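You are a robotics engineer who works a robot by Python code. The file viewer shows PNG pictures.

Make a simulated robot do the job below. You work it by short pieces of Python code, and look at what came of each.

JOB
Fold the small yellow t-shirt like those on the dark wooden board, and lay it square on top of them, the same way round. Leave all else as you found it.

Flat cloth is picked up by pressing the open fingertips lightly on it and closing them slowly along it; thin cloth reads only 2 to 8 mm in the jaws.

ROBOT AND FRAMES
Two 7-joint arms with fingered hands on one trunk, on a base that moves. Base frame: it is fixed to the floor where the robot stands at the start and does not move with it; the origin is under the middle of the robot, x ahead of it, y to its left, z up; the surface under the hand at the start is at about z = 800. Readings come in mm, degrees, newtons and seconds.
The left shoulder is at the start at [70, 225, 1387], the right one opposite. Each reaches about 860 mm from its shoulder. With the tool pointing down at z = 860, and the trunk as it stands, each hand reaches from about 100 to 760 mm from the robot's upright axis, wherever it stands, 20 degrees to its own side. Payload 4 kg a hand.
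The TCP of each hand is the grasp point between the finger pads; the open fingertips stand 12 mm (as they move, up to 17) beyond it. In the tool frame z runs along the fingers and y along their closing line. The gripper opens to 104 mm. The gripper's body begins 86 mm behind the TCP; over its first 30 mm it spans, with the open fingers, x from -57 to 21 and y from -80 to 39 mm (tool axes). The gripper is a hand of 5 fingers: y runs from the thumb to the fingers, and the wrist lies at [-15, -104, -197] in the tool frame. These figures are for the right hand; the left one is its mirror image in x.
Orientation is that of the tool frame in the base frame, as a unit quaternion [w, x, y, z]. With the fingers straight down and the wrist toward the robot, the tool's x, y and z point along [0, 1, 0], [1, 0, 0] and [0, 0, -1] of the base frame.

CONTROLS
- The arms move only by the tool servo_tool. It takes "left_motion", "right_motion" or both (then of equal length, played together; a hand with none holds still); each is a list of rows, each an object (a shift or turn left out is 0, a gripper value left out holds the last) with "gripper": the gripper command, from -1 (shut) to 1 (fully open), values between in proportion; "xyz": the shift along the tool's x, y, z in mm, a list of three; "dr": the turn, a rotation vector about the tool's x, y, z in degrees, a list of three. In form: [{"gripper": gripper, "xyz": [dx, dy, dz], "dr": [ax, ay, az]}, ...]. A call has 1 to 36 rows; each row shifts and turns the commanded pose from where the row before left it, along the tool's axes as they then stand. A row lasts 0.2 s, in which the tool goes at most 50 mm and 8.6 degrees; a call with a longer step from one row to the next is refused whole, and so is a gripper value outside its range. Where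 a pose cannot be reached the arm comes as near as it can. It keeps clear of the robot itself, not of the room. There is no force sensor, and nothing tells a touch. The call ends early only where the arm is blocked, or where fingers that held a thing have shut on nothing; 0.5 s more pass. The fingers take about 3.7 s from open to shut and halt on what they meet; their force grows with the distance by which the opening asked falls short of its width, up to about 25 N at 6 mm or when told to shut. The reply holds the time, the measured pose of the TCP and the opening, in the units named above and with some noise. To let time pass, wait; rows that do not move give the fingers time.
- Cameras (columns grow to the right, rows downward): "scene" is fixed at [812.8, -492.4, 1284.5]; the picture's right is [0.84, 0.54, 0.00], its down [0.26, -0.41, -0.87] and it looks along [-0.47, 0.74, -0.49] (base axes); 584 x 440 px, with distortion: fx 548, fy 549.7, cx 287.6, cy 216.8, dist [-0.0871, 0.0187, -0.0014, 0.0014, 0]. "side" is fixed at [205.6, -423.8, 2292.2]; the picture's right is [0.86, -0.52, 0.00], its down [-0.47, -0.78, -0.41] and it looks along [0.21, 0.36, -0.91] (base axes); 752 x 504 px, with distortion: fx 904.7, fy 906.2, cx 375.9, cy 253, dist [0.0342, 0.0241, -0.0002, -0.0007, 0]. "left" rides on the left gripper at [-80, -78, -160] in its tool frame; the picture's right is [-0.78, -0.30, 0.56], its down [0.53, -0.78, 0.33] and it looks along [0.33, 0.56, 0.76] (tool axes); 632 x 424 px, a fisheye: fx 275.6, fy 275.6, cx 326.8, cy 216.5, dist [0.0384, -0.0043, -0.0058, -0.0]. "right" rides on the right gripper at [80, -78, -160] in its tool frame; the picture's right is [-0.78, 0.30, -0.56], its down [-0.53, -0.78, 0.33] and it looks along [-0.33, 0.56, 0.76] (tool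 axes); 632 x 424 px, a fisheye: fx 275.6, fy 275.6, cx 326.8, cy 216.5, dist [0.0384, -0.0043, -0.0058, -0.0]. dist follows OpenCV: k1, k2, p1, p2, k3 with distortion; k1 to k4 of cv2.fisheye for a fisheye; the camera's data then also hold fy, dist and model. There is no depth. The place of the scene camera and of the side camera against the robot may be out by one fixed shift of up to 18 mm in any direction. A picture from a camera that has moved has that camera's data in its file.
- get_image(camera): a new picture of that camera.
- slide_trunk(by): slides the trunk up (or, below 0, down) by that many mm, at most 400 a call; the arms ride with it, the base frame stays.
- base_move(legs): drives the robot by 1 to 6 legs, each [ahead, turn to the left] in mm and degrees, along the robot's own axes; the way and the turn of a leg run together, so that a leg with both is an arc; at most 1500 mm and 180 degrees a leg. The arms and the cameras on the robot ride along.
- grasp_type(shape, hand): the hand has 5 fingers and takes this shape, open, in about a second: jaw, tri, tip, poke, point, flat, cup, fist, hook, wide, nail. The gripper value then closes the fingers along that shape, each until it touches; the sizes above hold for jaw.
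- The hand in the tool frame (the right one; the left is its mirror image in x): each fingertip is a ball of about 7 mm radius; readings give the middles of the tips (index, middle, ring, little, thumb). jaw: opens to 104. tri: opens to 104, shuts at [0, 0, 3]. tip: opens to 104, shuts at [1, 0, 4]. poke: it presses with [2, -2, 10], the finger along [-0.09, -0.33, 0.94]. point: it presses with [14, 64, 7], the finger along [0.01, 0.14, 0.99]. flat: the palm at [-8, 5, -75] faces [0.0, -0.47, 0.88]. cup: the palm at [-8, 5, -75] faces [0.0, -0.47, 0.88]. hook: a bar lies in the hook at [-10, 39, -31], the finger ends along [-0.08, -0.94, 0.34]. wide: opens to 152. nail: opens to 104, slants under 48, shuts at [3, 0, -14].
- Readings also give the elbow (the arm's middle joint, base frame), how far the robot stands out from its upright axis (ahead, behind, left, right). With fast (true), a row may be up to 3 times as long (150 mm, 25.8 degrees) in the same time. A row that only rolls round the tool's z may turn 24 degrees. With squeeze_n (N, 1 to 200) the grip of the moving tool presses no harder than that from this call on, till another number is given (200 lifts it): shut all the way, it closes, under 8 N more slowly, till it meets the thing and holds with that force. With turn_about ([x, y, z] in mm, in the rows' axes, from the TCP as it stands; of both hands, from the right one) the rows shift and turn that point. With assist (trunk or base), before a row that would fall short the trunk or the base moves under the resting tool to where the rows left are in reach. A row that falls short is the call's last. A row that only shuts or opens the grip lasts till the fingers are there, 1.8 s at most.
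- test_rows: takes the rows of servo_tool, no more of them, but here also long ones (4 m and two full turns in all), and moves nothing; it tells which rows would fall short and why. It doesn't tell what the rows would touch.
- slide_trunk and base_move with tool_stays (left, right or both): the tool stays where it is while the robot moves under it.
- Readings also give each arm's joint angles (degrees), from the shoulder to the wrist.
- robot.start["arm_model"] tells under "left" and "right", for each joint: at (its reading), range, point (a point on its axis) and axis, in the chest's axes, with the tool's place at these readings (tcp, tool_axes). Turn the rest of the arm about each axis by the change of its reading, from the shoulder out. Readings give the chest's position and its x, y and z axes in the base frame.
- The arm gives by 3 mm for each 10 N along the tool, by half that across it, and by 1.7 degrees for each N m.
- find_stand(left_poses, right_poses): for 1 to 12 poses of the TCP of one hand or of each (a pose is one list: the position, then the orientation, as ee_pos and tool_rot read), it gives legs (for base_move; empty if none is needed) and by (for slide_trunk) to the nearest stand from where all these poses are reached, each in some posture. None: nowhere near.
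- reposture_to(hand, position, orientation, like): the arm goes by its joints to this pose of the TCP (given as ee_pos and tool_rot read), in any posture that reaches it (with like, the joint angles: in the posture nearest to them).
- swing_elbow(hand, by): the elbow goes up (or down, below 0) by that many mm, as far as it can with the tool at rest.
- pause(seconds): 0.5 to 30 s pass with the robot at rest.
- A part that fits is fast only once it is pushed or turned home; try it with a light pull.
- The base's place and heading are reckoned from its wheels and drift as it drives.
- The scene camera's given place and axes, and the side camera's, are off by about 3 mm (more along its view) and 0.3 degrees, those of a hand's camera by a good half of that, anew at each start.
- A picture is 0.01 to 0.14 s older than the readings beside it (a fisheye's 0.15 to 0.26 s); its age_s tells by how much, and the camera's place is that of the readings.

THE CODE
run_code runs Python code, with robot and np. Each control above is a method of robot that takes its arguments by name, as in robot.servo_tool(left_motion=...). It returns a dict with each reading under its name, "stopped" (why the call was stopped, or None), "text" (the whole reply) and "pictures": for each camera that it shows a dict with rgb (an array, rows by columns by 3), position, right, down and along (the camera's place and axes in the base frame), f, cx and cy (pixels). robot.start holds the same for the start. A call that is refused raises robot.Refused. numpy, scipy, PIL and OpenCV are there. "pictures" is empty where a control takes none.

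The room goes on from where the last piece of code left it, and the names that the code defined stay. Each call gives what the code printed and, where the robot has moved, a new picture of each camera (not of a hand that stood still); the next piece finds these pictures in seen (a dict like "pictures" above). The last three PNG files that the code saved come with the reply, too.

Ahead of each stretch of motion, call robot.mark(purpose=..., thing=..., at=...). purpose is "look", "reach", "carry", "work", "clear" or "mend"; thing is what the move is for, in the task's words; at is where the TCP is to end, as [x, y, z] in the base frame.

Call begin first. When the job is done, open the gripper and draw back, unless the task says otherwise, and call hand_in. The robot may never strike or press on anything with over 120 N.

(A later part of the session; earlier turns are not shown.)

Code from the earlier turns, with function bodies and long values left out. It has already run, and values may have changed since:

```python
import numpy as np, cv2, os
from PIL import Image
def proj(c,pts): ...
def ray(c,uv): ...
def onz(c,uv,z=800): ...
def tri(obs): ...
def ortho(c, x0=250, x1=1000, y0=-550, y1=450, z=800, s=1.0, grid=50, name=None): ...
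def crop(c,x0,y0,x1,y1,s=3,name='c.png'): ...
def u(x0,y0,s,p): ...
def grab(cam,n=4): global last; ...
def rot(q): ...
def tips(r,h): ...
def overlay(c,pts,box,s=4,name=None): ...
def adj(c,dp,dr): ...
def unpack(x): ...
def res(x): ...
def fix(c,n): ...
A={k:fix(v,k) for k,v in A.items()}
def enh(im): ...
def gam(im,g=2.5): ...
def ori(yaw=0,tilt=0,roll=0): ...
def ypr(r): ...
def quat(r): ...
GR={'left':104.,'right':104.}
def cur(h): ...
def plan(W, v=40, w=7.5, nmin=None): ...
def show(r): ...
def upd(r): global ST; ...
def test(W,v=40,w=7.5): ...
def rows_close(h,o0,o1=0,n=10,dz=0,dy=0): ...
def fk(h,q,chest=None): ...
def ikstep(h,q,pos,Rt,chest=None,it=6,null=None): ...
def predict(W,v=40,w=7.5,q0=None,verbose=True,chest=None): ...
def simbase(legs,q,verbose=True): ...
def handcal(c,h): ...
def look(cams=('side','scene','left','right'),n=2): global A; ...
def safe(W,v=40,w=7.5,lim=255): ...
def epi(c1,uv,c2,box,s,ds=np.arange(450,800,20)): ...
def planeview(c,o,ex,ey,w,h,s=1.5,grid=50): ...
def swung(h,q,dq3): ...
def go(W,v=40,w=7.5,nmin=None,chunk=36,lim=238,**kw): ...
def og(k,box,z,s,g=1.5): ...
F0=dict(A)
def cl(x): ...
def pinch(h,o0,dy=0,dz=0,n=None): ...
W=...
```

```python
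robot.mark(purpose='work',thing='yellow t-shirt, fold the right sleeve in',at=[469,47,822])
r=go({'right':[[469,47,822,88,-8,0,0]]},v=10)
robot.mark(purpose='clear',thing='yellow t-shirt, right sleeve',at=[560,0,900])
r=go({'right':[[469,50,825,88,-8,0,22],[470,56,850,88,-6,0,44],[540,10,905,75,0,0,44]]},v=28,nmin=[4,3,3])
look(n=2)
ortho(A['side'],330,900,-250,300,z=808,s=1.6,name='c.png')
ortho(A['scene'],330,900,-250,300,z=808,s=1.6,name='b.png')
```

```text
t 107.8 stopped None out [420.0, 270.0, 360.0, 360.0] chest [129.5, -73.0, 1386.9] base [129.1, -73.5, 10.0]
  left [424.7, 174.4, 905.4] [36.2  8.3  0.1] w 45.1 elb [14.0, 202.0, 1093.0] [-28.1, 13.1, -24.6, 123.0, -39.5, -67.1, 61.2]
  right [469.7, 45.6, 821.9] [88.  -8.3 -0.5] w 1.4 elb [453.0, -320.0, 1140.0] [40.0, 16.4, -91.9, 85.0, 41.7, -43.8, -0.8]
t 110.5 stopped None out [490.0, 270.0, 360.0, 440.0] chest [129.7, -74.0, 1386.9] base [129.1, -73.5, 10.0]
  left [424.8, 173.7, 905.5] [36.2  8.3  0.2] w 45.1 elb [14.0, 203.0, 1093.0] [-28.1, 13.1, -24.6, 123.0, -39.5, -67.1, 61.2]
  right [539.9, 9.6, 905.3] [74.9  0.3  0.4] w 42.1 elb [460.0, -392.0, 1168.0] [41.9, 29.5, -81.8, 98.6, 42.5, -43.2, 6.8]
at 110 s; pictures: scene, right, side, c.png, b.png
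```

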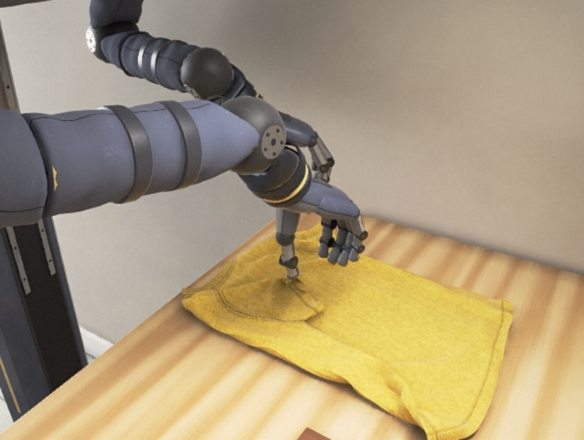

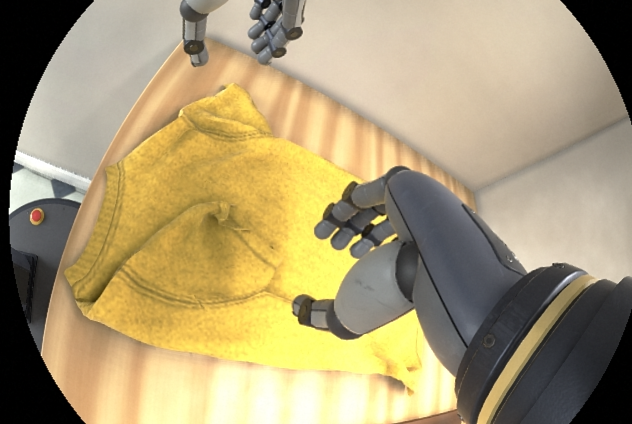

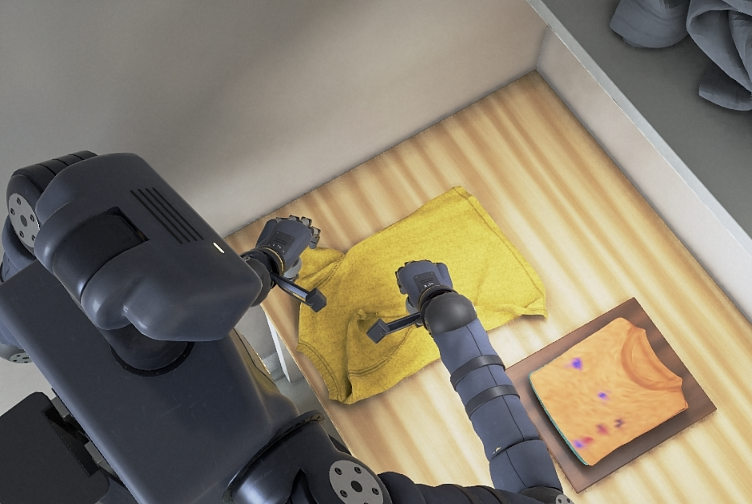

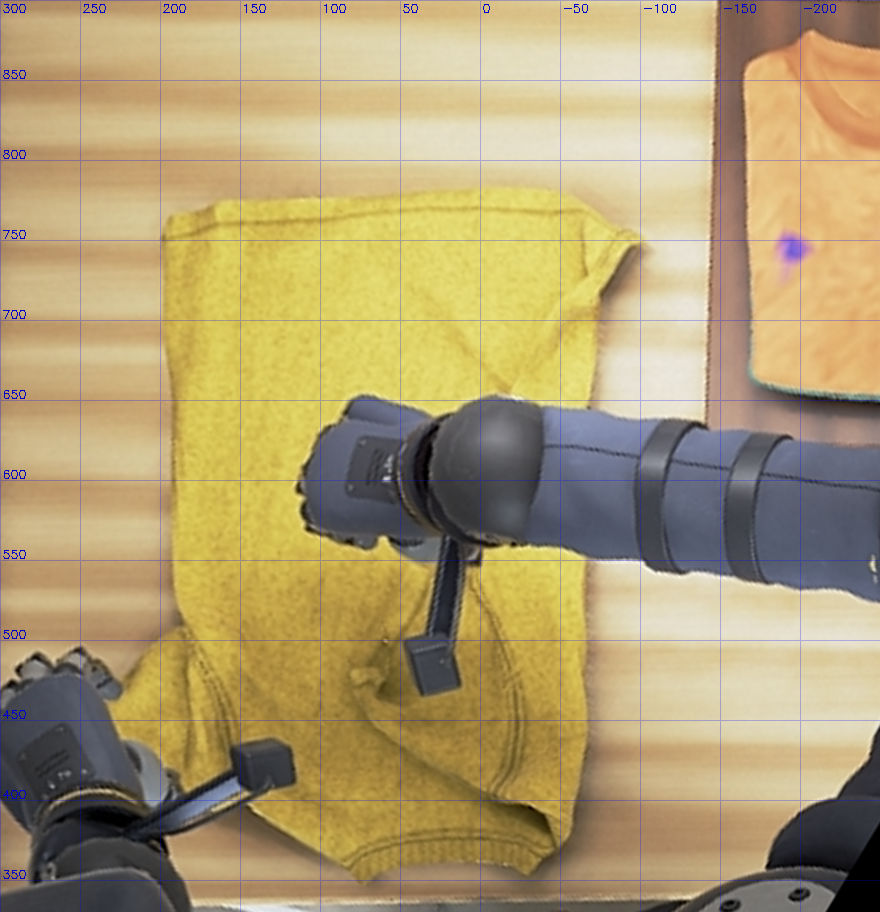

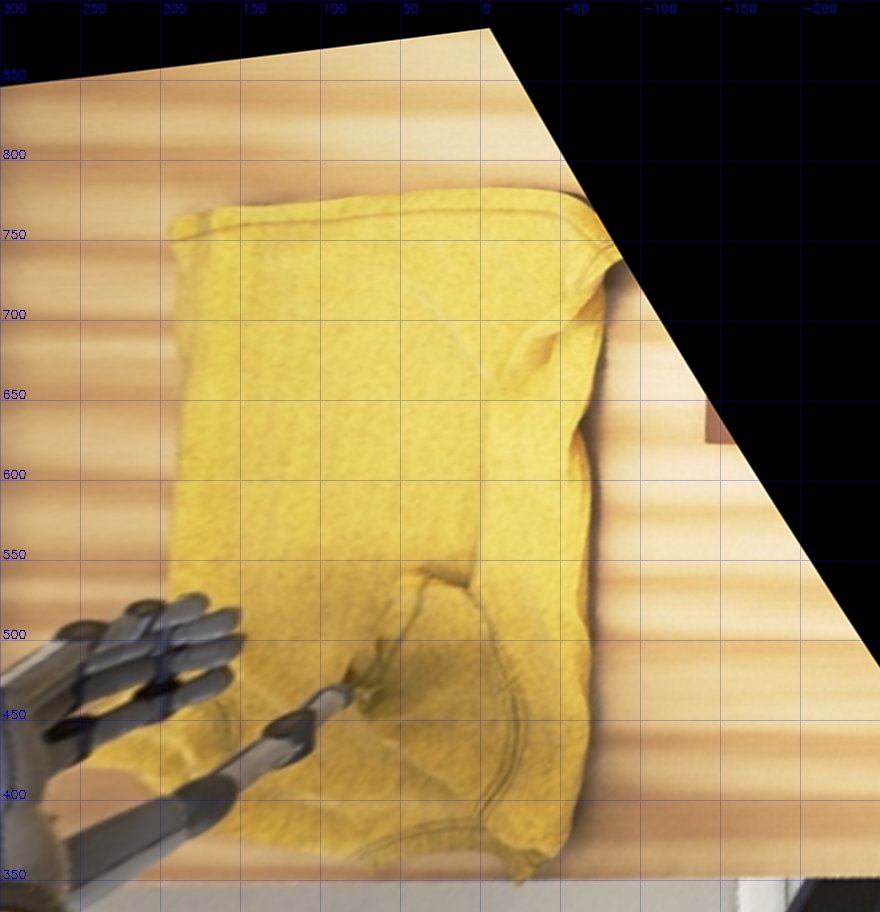

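```python
box=(370,560,110,290)
Image.fromarray(np.vstack([np.hstack([ortho(F0['scene'],*box,z=z,s=3),og('left',box,z,3,1.3),og('right',box,z,3,1.2)]) for z in (806,822)])).save('a.png')
print('corner',tri([(A['side'],(545,317)),(A['right'],(412,394))]))
print('left tip',tri([(A['left'],(342,278)),(A['right'],(234,83)),(F0['scene'],(321,223))]))
Image.fromarray(np.hstack([crop(A['side'],490,270,570,340,8,None),gam(crop(A['right'],360,340,440,410,8,None),2)])).save('b.png')
crop(A['right'],160,60,290,160,8,'c.png')
```

```text
corner (array([ 740.8, -103.9,  826.6]), [0.5, 0.5])
left tip (array([435.9, 231. , 820.9]), [3.5, 4.8, 1.4])
at 110 s; pictures: a.png, b.png, c.png
```

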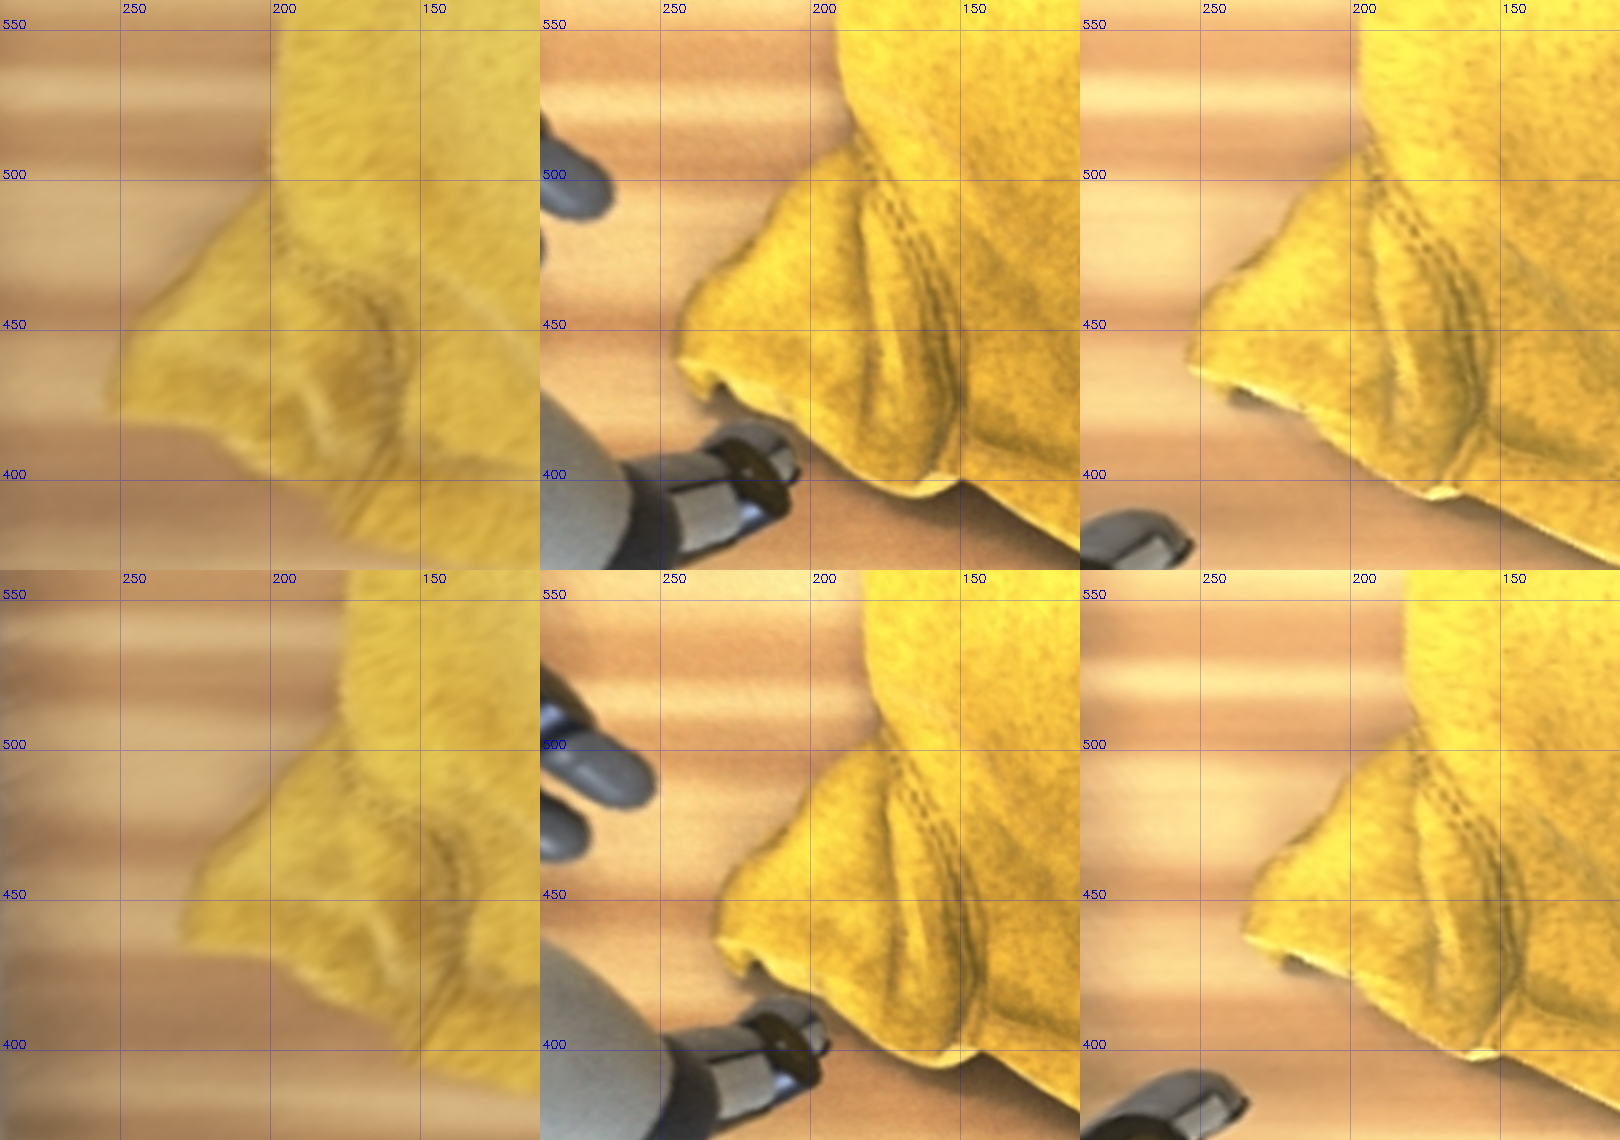

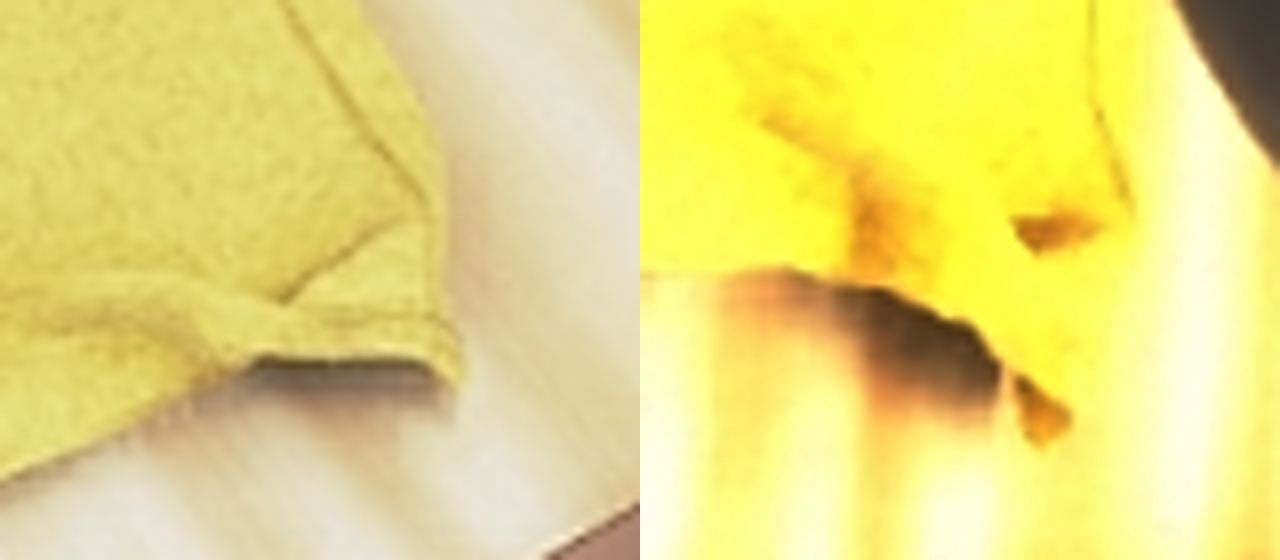

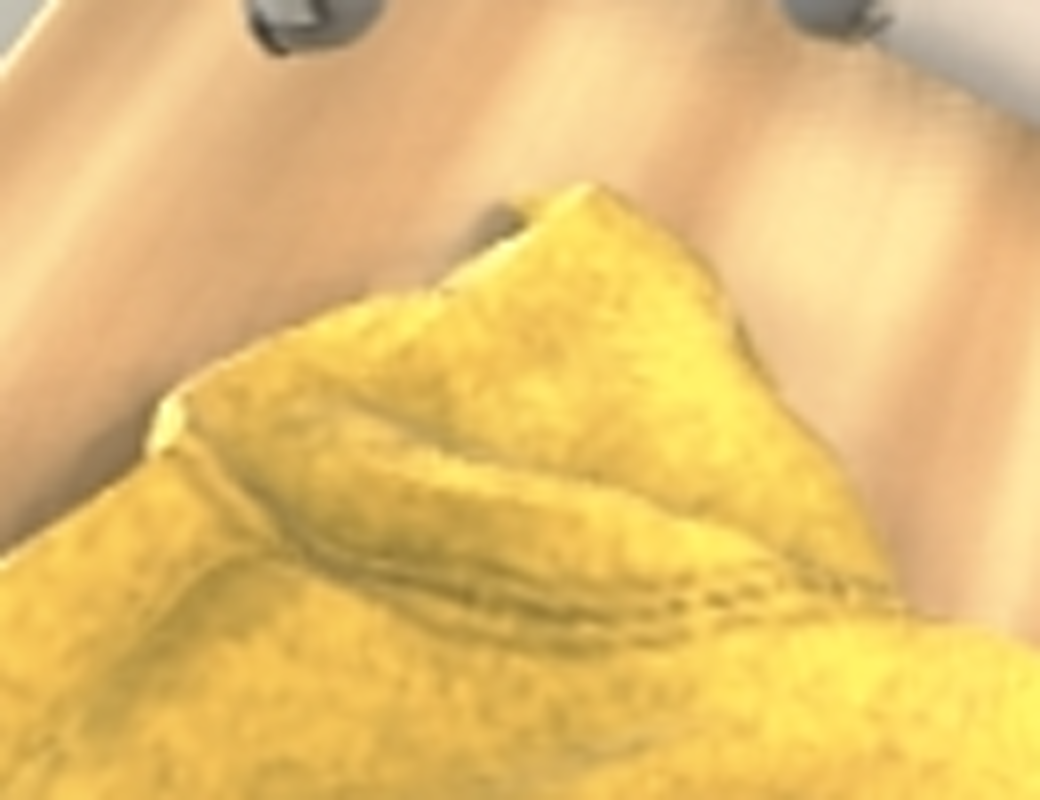

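```python
for y0,y1 in ((55,60),(62,75),(70,85)):
    W={'left':[[446,220,865,y0,2,0,38],[447,220,813,y0,0,0,36],[446,215,813,y0,0,0,0],[448,200,852,y0,0,0,0],[452,150,893,y0+3,0,0,0],[456,85,900,(y0+y1)/2,2,0,0],[459,30,875,y1,5,0,0],[460,6,840,y1,8,0,0]]}
    o=predict(W,v=25);print(o['left']['E'][::2,1].round(),o['left']['Q'][::2,1].round())
    rows=plan(W);print(robot.test_rows(**rows)['text'][:400])
```

```text
left n 22 elbow y 48.0 187.0 zmin 1069.0 end [ 114.   48. 1079.] q [-15. -16. -37.  85. -67. -83.  94.] margin [ 41.   7. 110.  24.  97.  30.  78.] err 0.0
[187. 173. 174. 173. 166. 150. 124. 103.  82.  61.  51.] [ 10.   6.   6.   6.   5.   2.  -2.  -6.  -9. -13. -15.]
every row is in reach
left fingertips at the last pose, as now bent (base frame): [[481.0, 30.0, 840.0], [465.0, 37.0, 839.0], [451.0, 46.0, 843.0], [438.0, 54.0, 857.0], [446.0, -19.0, 832.0]]
left n 24 elbow y 18.0 183.0 zmin 1066.0 end [ 140.   18. 1089.] q [-12. -23. -32.  78. -70. -90. 103.] margin [ 40.   0. 115.  23.  94.  23.  69.] err 0.0
[183. 158. 152. 155. 152. 144. 126. 101.  77.  53.  29.  20.] [  9.   4.   2.   2.   2.   1.  -2.  -7. -11. -15. -20. -22.]
every row is in reach
left fingertips at the last pose, as now bent (base frame): [[474.0, 34.0, 840.0], [457.0, 37.0, 840.0], [441.0, 42.0, 843.0], [427.0, 46.0, 857.0], [453.0, -22.0, 832.0]]
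left n 27 elbow y 1.0 180.0 zmin 1065.0 end [1.590e+02 1.000e+00 1.097e+03] q [ -9. -27. -28.  73. -71. -94. 110.] margin [ 40.  -4. 119.  23.  93.  19.  62.] err 0.0
[180. 148. 133. 131. 134. 132. 124. 108.  86.  64.  42.  19.   6.   1.] [  9.   2.  -1.  -2.  -2.  -2.  -3.  -6. -10. -14. -18. -22. -25. -27.]
every row is in reach
left fingertips at the last pose, as now bent (base frame): [[469.0, 36.0, 840.0], [452.0, 36.0, 840.0], [435.0, 39.0, 843.0], [420.0, 40.0, 857.0], [458.0, -23.0, 833.0]]
at 110 s; pictures: scene, side
```

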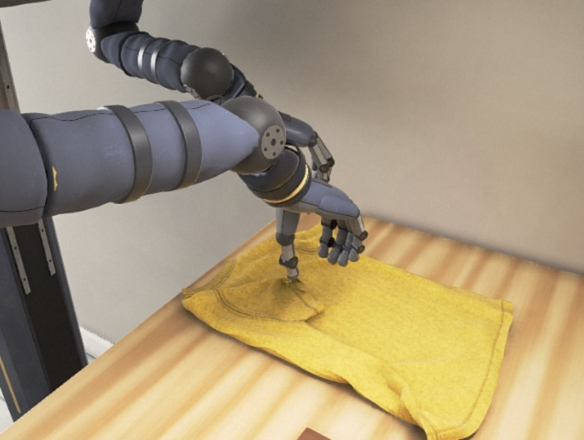

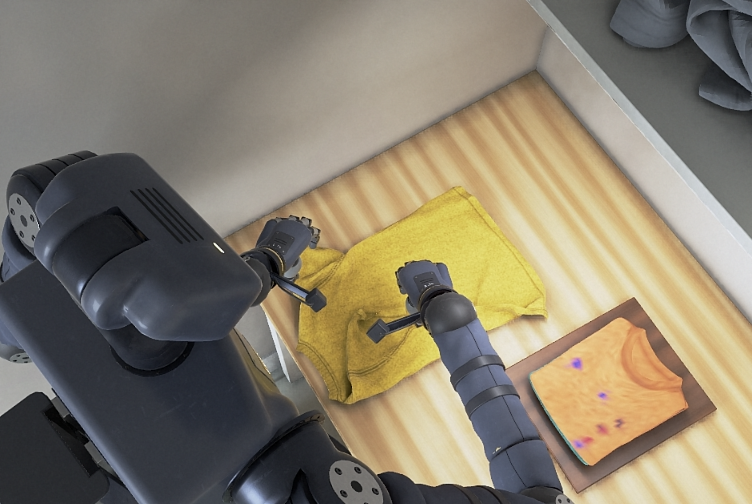

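```python
W={'left':[[446,220,868,62,2,0,38],[447,220,813,62,0,0,36]],'right':[[690,-85,905,72,0,0,40],[728,-105,895,70,0,0,40]]}
safe(W,lim=225)
robot.mark(purpose='reach',thing='yellow t-shirt, left sleeve',at=[447,220,813])
r=go(W,v=[34,14],chunk=5,lim=225)
look(('left',),1);crop(A['left'],240,170,460,360,4,'b.png')
```

```text
left n 7 elbow y 151.0 183.0 zmin 1066.0 end [  80.  155. 1066.] q [-17.   2. -13. 101. -37. -70.  74.] margin [ 40.  25. 125.  23. 123.  37.  98.] err 0.0
right n 7 elbow y -416.0 -400.0 zmin 1183.0 end [ 493. -400. 1213.] q [ 52.  32. -79.  66.  89. -37. -40.] margin [111.  55.  64.  49.  75.  75. 132.] err 0.0
t 112.1 stopped None out [610.0, 270.0, 350.0, 470.0] chest [129.1, -73.5, 1386.6] base [129.1, -73.5, 10.0]
  left [445.0, 219.4, 874.0] [61.3  2.4  0. ] w 40.0 elb [77.0, 207.0, 1070.0] [-16.2, 11.7, -22.2, 112.6, -34.0, -83.8, 77.4]
  right [678.9, -79.4, 905.3] [72.4 -0.3 -0.2] w 40.7 elb [487.0, -414.0, 1214.0] [51.6, 34.8, -81.3, 78.8, 77.1, -36.4, -26.0]
t 113.7 stopped None out [660.0, 270.0, 350.0, 460.0] chest [129.4, -73.4, 1386.7] base [129.1, -73.5, 10.0]
  left [447.2, 220.4, 813.3] [61.9  0.1 -0.2] w 37.0 elb [88.0, 209.0, 1068.0] [-14.3, 11.9, -22.7, 100.8, -31.9, -76.0, 83.4]
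  right [728.0, -105.5, 894.6] [69.7 -0.3 -0.1] w 40.7 elb [492.0, -399.0, 1210.0] [51.7, 31.9, -77.5, 65.9, 87.3, -37.7, -39.4]
at 114 s; pictures: scene, right, left, side, b.png
```

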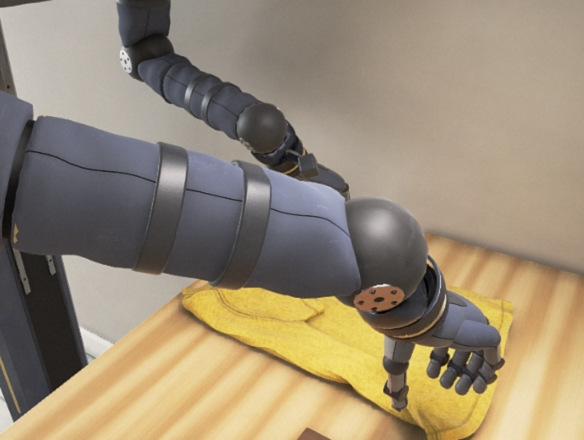

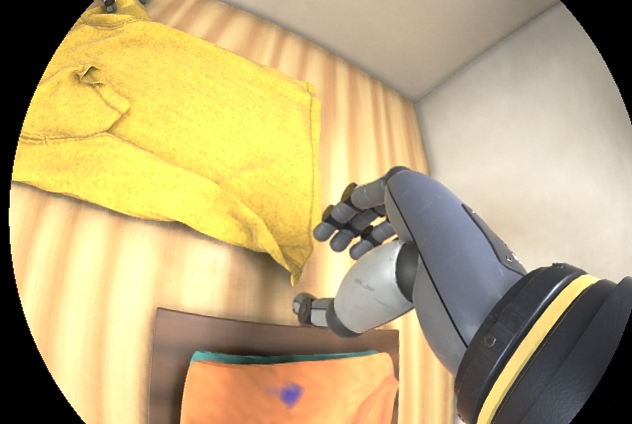

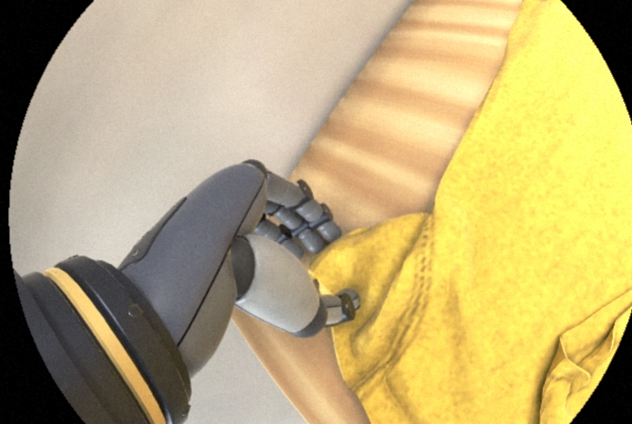

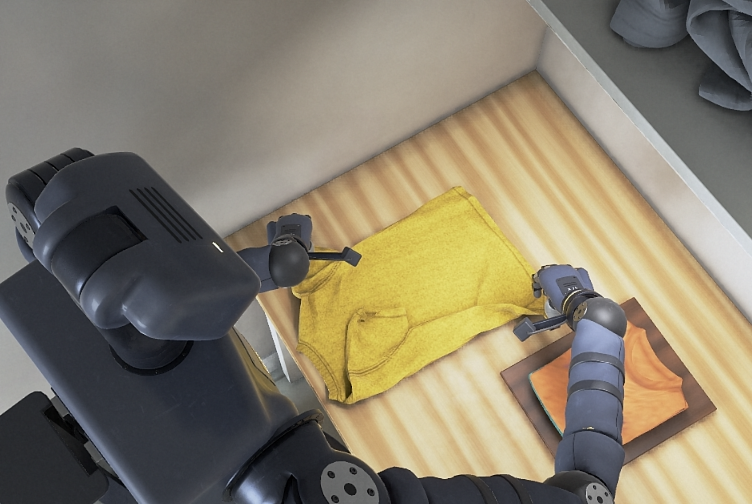

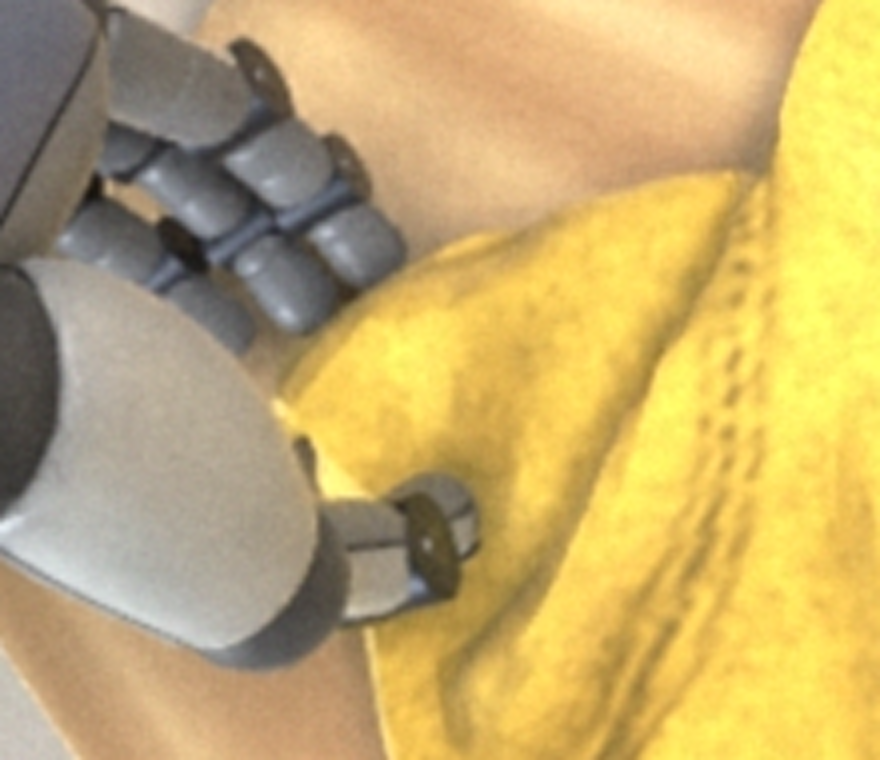

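```python
r=pinch('left',36,dy=-5,dz=0.5)
look(('left',),1);crop(A['left'],240,170,460,360,4,'b.png')
if r['left_gripper_width']>0.5 and not r['stopped']:
    W={'left':[[447,202,852,62,0,0,0],[452,150,893,64,0,0,0],[456,85,900,67,2,0,0],[459,35,876,71,5,0,0],[460,16,850,72,7,0,0]]}
    robot.mark(purpose='work',thing='yellow t-shirt, fold the left sleeve in',at=[460,16,850])
    r=go(W,v=18,chunk=6,lim=232)
    look(n=2)
    ortho(A['side'],330,900,-250,300,z=808,s=1.6,name='c.png')
```

```text
t 116.3 stopped None out [660.0, 270.0, 350.0, 460.0] chest [129.6, -73.4, 1386.7] base [129.1, -73.5, 10.0]
  left [444.8, 216.5, 812.1] [61.9  0.2 -0.2] w 5.5 elb [86.0, 207.0, 1068.0] [-14.7, 11.6, -23.0, 100.8, -32.6, -76.0, 83.8]
  right [728.1, -105.3, 894.6] [69.8 -0.3 -0.1] w 40.7 elb [492.0, -399.0, 1210.0] [51.7, 31.9, -77.5, 65.9, 87.3, -37.7, -39.4]
[[-7.9, 11.0, 4.7], [11.5, 9.4, 3.1], [27.7, 4.6, -0.4], [43.5, 6.5, -12.6], [-1.7, -5.0, 1.0]]
t 118.1 stopped None out [660.0, 270.0, 360.0, 460.0] chest [129.5, -73.2, 1387.2] base [129.1, -73.5, 10.0]
  left [450.9, 169.3, 884.5] [63.2 -0.   0. ] w 5.2 elb [109.0, 213.0, 1065.0] [-10.2, 12.5, -32.8, 112.2, -32.3, -94.4, 84.6]
  right [728.1, -105.2, 894.7] [69.9 -0.4  0.1] w 40.7 elb [492.0, -398.0, 1210.0] [51.6, 31.9, -77.5, 65.8, 87.3, -37.7, -39.5]
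t 119.8 stopped None out [660.0, 270.0, 310.0, 460.0] chest [129.9, -73.6, 1387.0] base [129.1, -73.5, 10.0]
  left [457.4, 84.2, 900.0] [67.1  1.9  0.4] w 5.2 elb [137.0, 146.0, 1058.0] [-6.9, 0.5, -41.5, 106.0, -43.9, -103.3, 89.1]
  right [728.3, -105.5, 894.5] [69.8 -0.3 -0.1] w 40.7 elb [492.0, -398.0, 1210.0] [51.7, 31.9, -77.5, 65.9, 87.3, -37.7, -39.4]
t 121.4 stopped None out [660.0, 270.0, 310.0, 460.0] chest [130.1, -73.6, 1387.0] base [129.1, -73.5, 10.0]
  left [461.4, 15.4, 849.6] [72.1  6.9  0.3] w 5.0 elb [197.0, 125.0, 1061.0] [3.4, -4.3, -56.8, 83.1, -39.2, -108.8, 112.6]
  right [728.4, -105.3, 894.2] [69.8 -0.3 -0.1] w 40.7 elb [491.0, -398.0, 1210.0] [51.6, 31.9, -77.5, 65.9, 87.3, -37.7, -39.4]
at 121 s; pictures: scene, left, side, b.png, c.png
```

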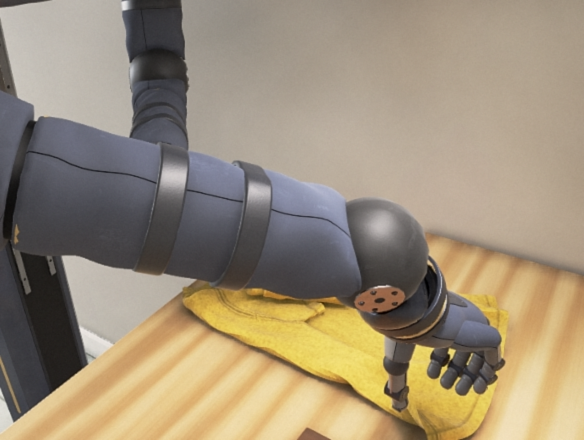

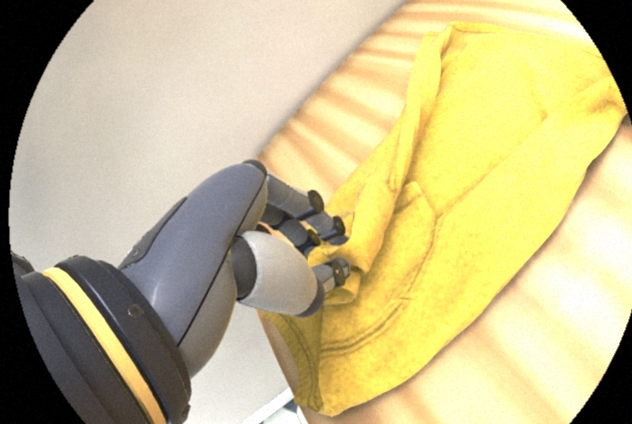

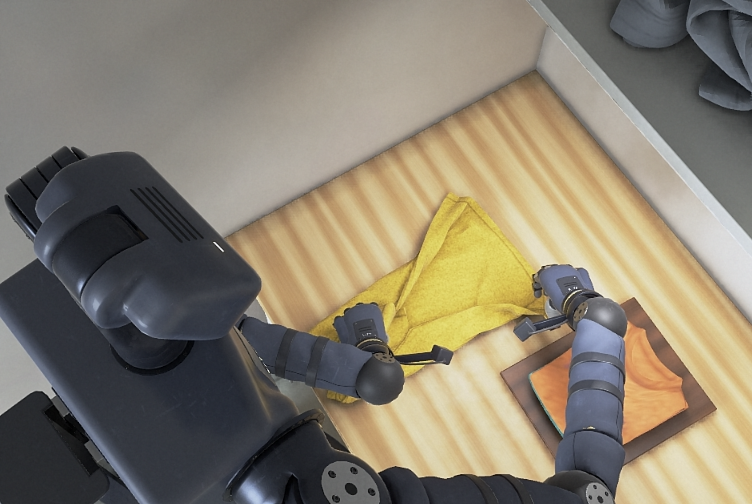

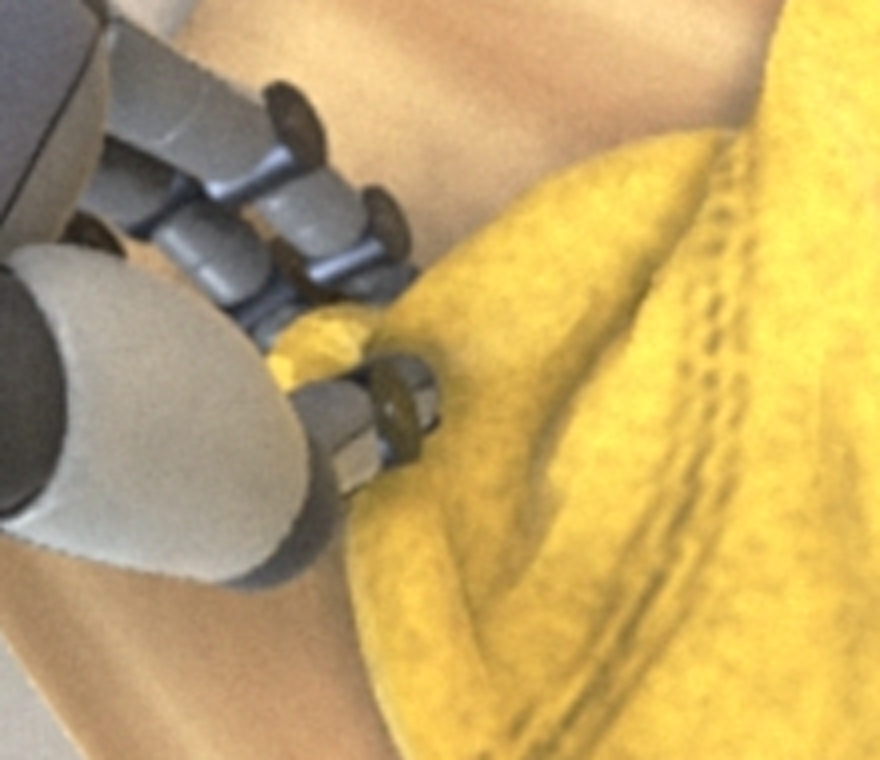

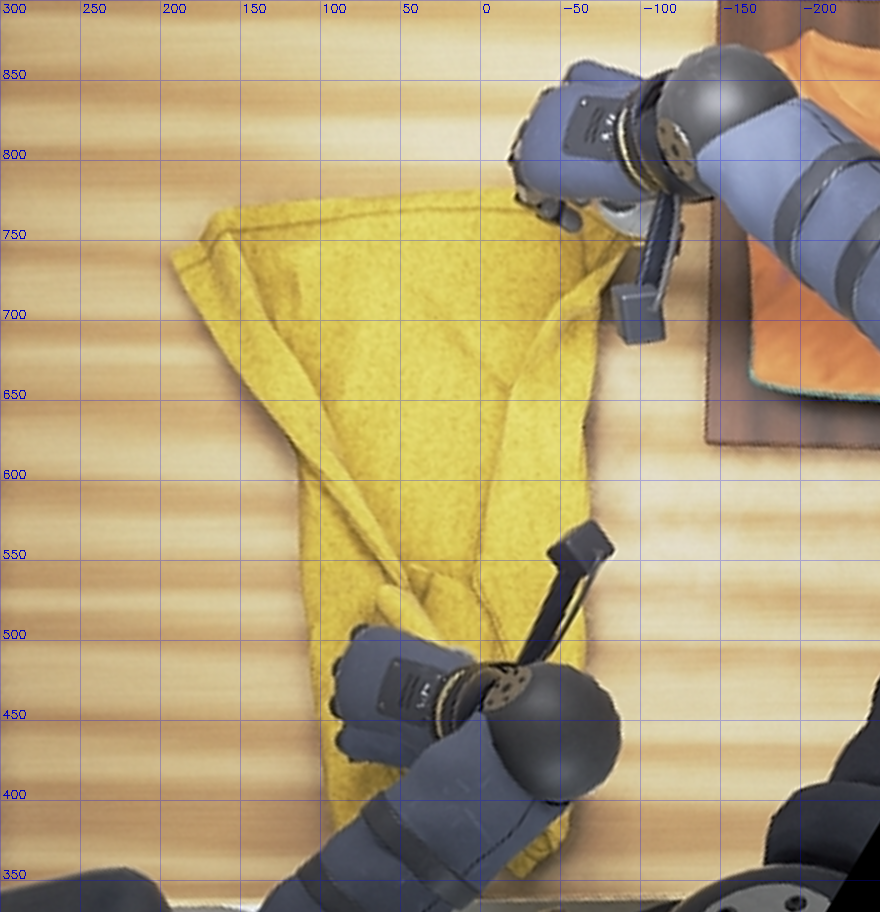

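```python
robot.mark(purpose='work',thing='yellow t-shirt, fold the left sleeve in',at=[462,28,830])
r=go({'left':[[462,28,831,72,6,0,0]]},v=10)
robot.mark(purpose='clear',thing='yellow t-shirt, left sleeve',at=[600,120,905])
r=go({'left':[[462,28,834,72,6,0,22],[463,30,862,70,6,0,42],[600,120,910,58,4,0,42]]},v=30,nmin=[4,3,3],chunk=8,lim=225)
look(n=2)
ortho(A['side'],330,900,-250,300,z=808,s=1.6,name='c.png')
```

```text
t 122.5 stopped None out [660.0, 270.0, 310.0, 460.0] chest [129.6, -73.6, 1386.5] base [129.1, -73.5, 10.0]
  left [461.6, 28.6, 831.7] [72.1  6.   0. ] w 5.0 elb [203.0, 143.0, 1059.0] [5.1, -1.2, -58.5, 82.2, -34.2, -106.9, 115.9]
  right [728.1, -105.4, 894.6] [69.8 -0.3 -0.1] w 40.7 elb [492.0, -399.0, 1210.0] [51.7, 31.9, -77.5, 66.0, 87.2, -37.8, -39.3]
t 125.3 stopped None out [660.0, 270.0, 310.0, 460.0] chest [129.6, -73.4, 1386.5] base [129.1, -73.5, 10.0]
  left [462.4, 29.3, 859.6] [70.1  5.9 -0. ] w 40.2 elb [201.0, 151.0, 1059.0] [5.1, 0.1, -59.0, 88.7, -34.9, -110.3, 111.4]
  right [728.1, -105.3, 894.6] [69.8 -0.4  0.1] w 40.7 elb [492.0, -399.0, 1210.0] [51.7, 31.9, -77.5, 65.9, 87.2, -37.8, -39.3]
t 127.1 stopped None out [660.0, 270.0, 330.0, 460.0] chest [129.5, -73.5, 1386.7] base [129.1, -73.5, 10.0]
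  left [601.0, 119.3, 909.7] [58.1  3.9  0. ] w 40.3 elb [281.0, 217.0, 1085.0] [20.9, 8.8, -49.7, 89.1, -19.7, -99.4, 91.3]
  right [728.0, -105.4, 894.7] [69.8 -0.4  0.1] w 40.7 elb [492.0, -399.0, 1210.0] [51.7, 31.9, -77.5, 65.9, 87.2, -37.8, -39.4]
at 127 s; pictures: scene, left, side, c.png
```

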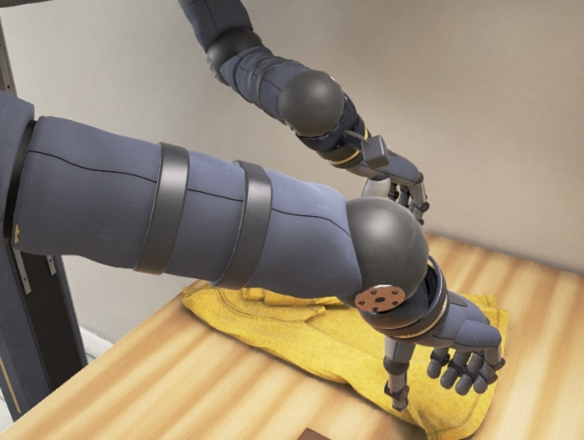

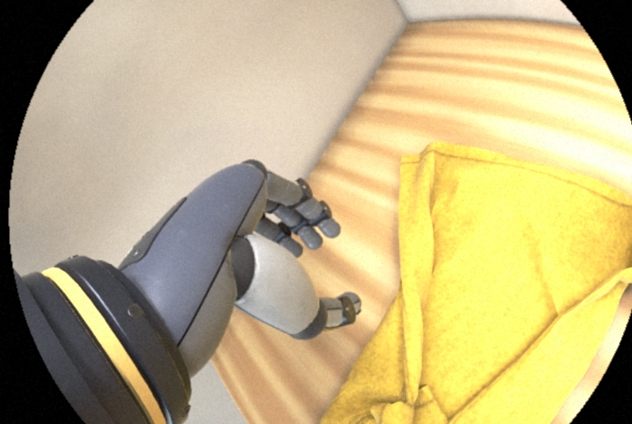

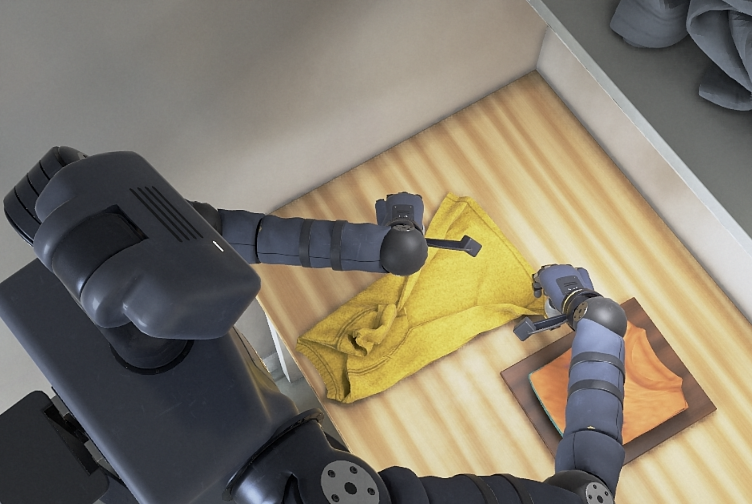

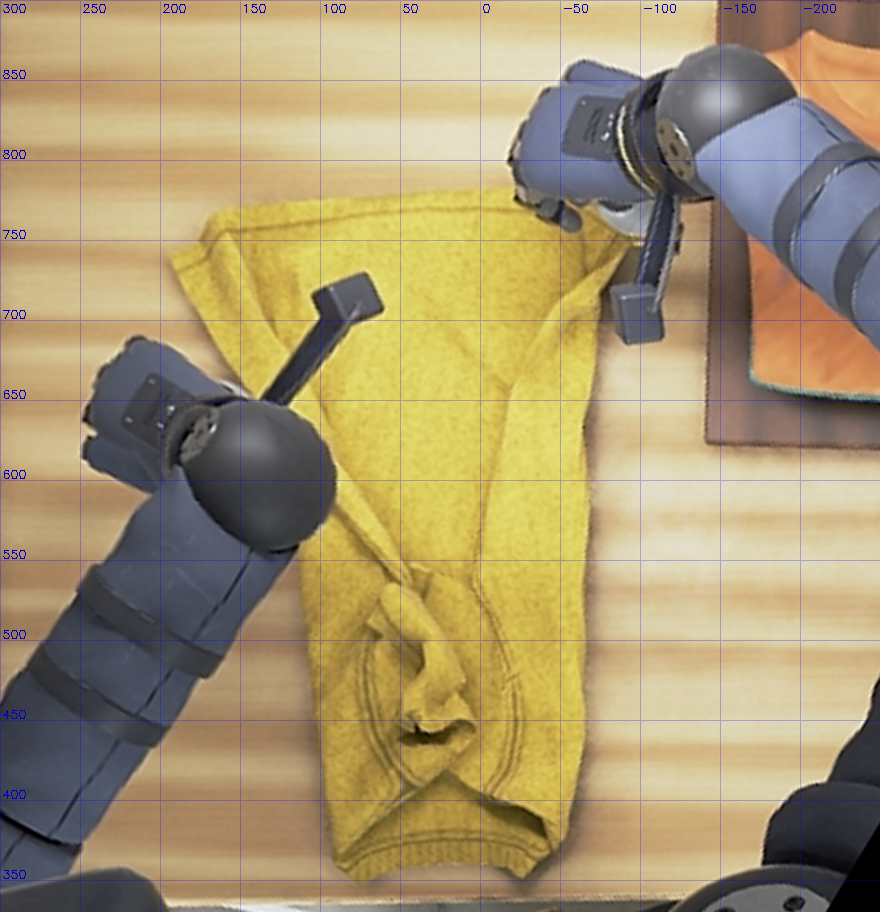

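```python
look(n=5)
a=ortho(A['side'],340,600,-90,140,z=818,s=3.6,grid=50);Image.fromarray(np.hstack([a,enh(ortho(A['side'],340,600,-90,140,z=818,s=3.6,grid=0))])).save('a.png')
Image.fromarray(np.hstack([gam(crop(A['right'],10,0,200,200,4.5,None),1.4),gam(crop(A['left'],300,224,490,424,4.5,None),1.4)])).save('b.png')
Image.fromarray(np.vstack([np.hstack([og('side',(620,800,80,220),z,3,1),og('left',(620,800,80,220),z,3,1.6),og('right',(620,800,80,220),z,3,1.4)]) for z in (803,815)])).save('c.png')
```

```text
at 127 s; pictures: a.png, b.png, c.png
```

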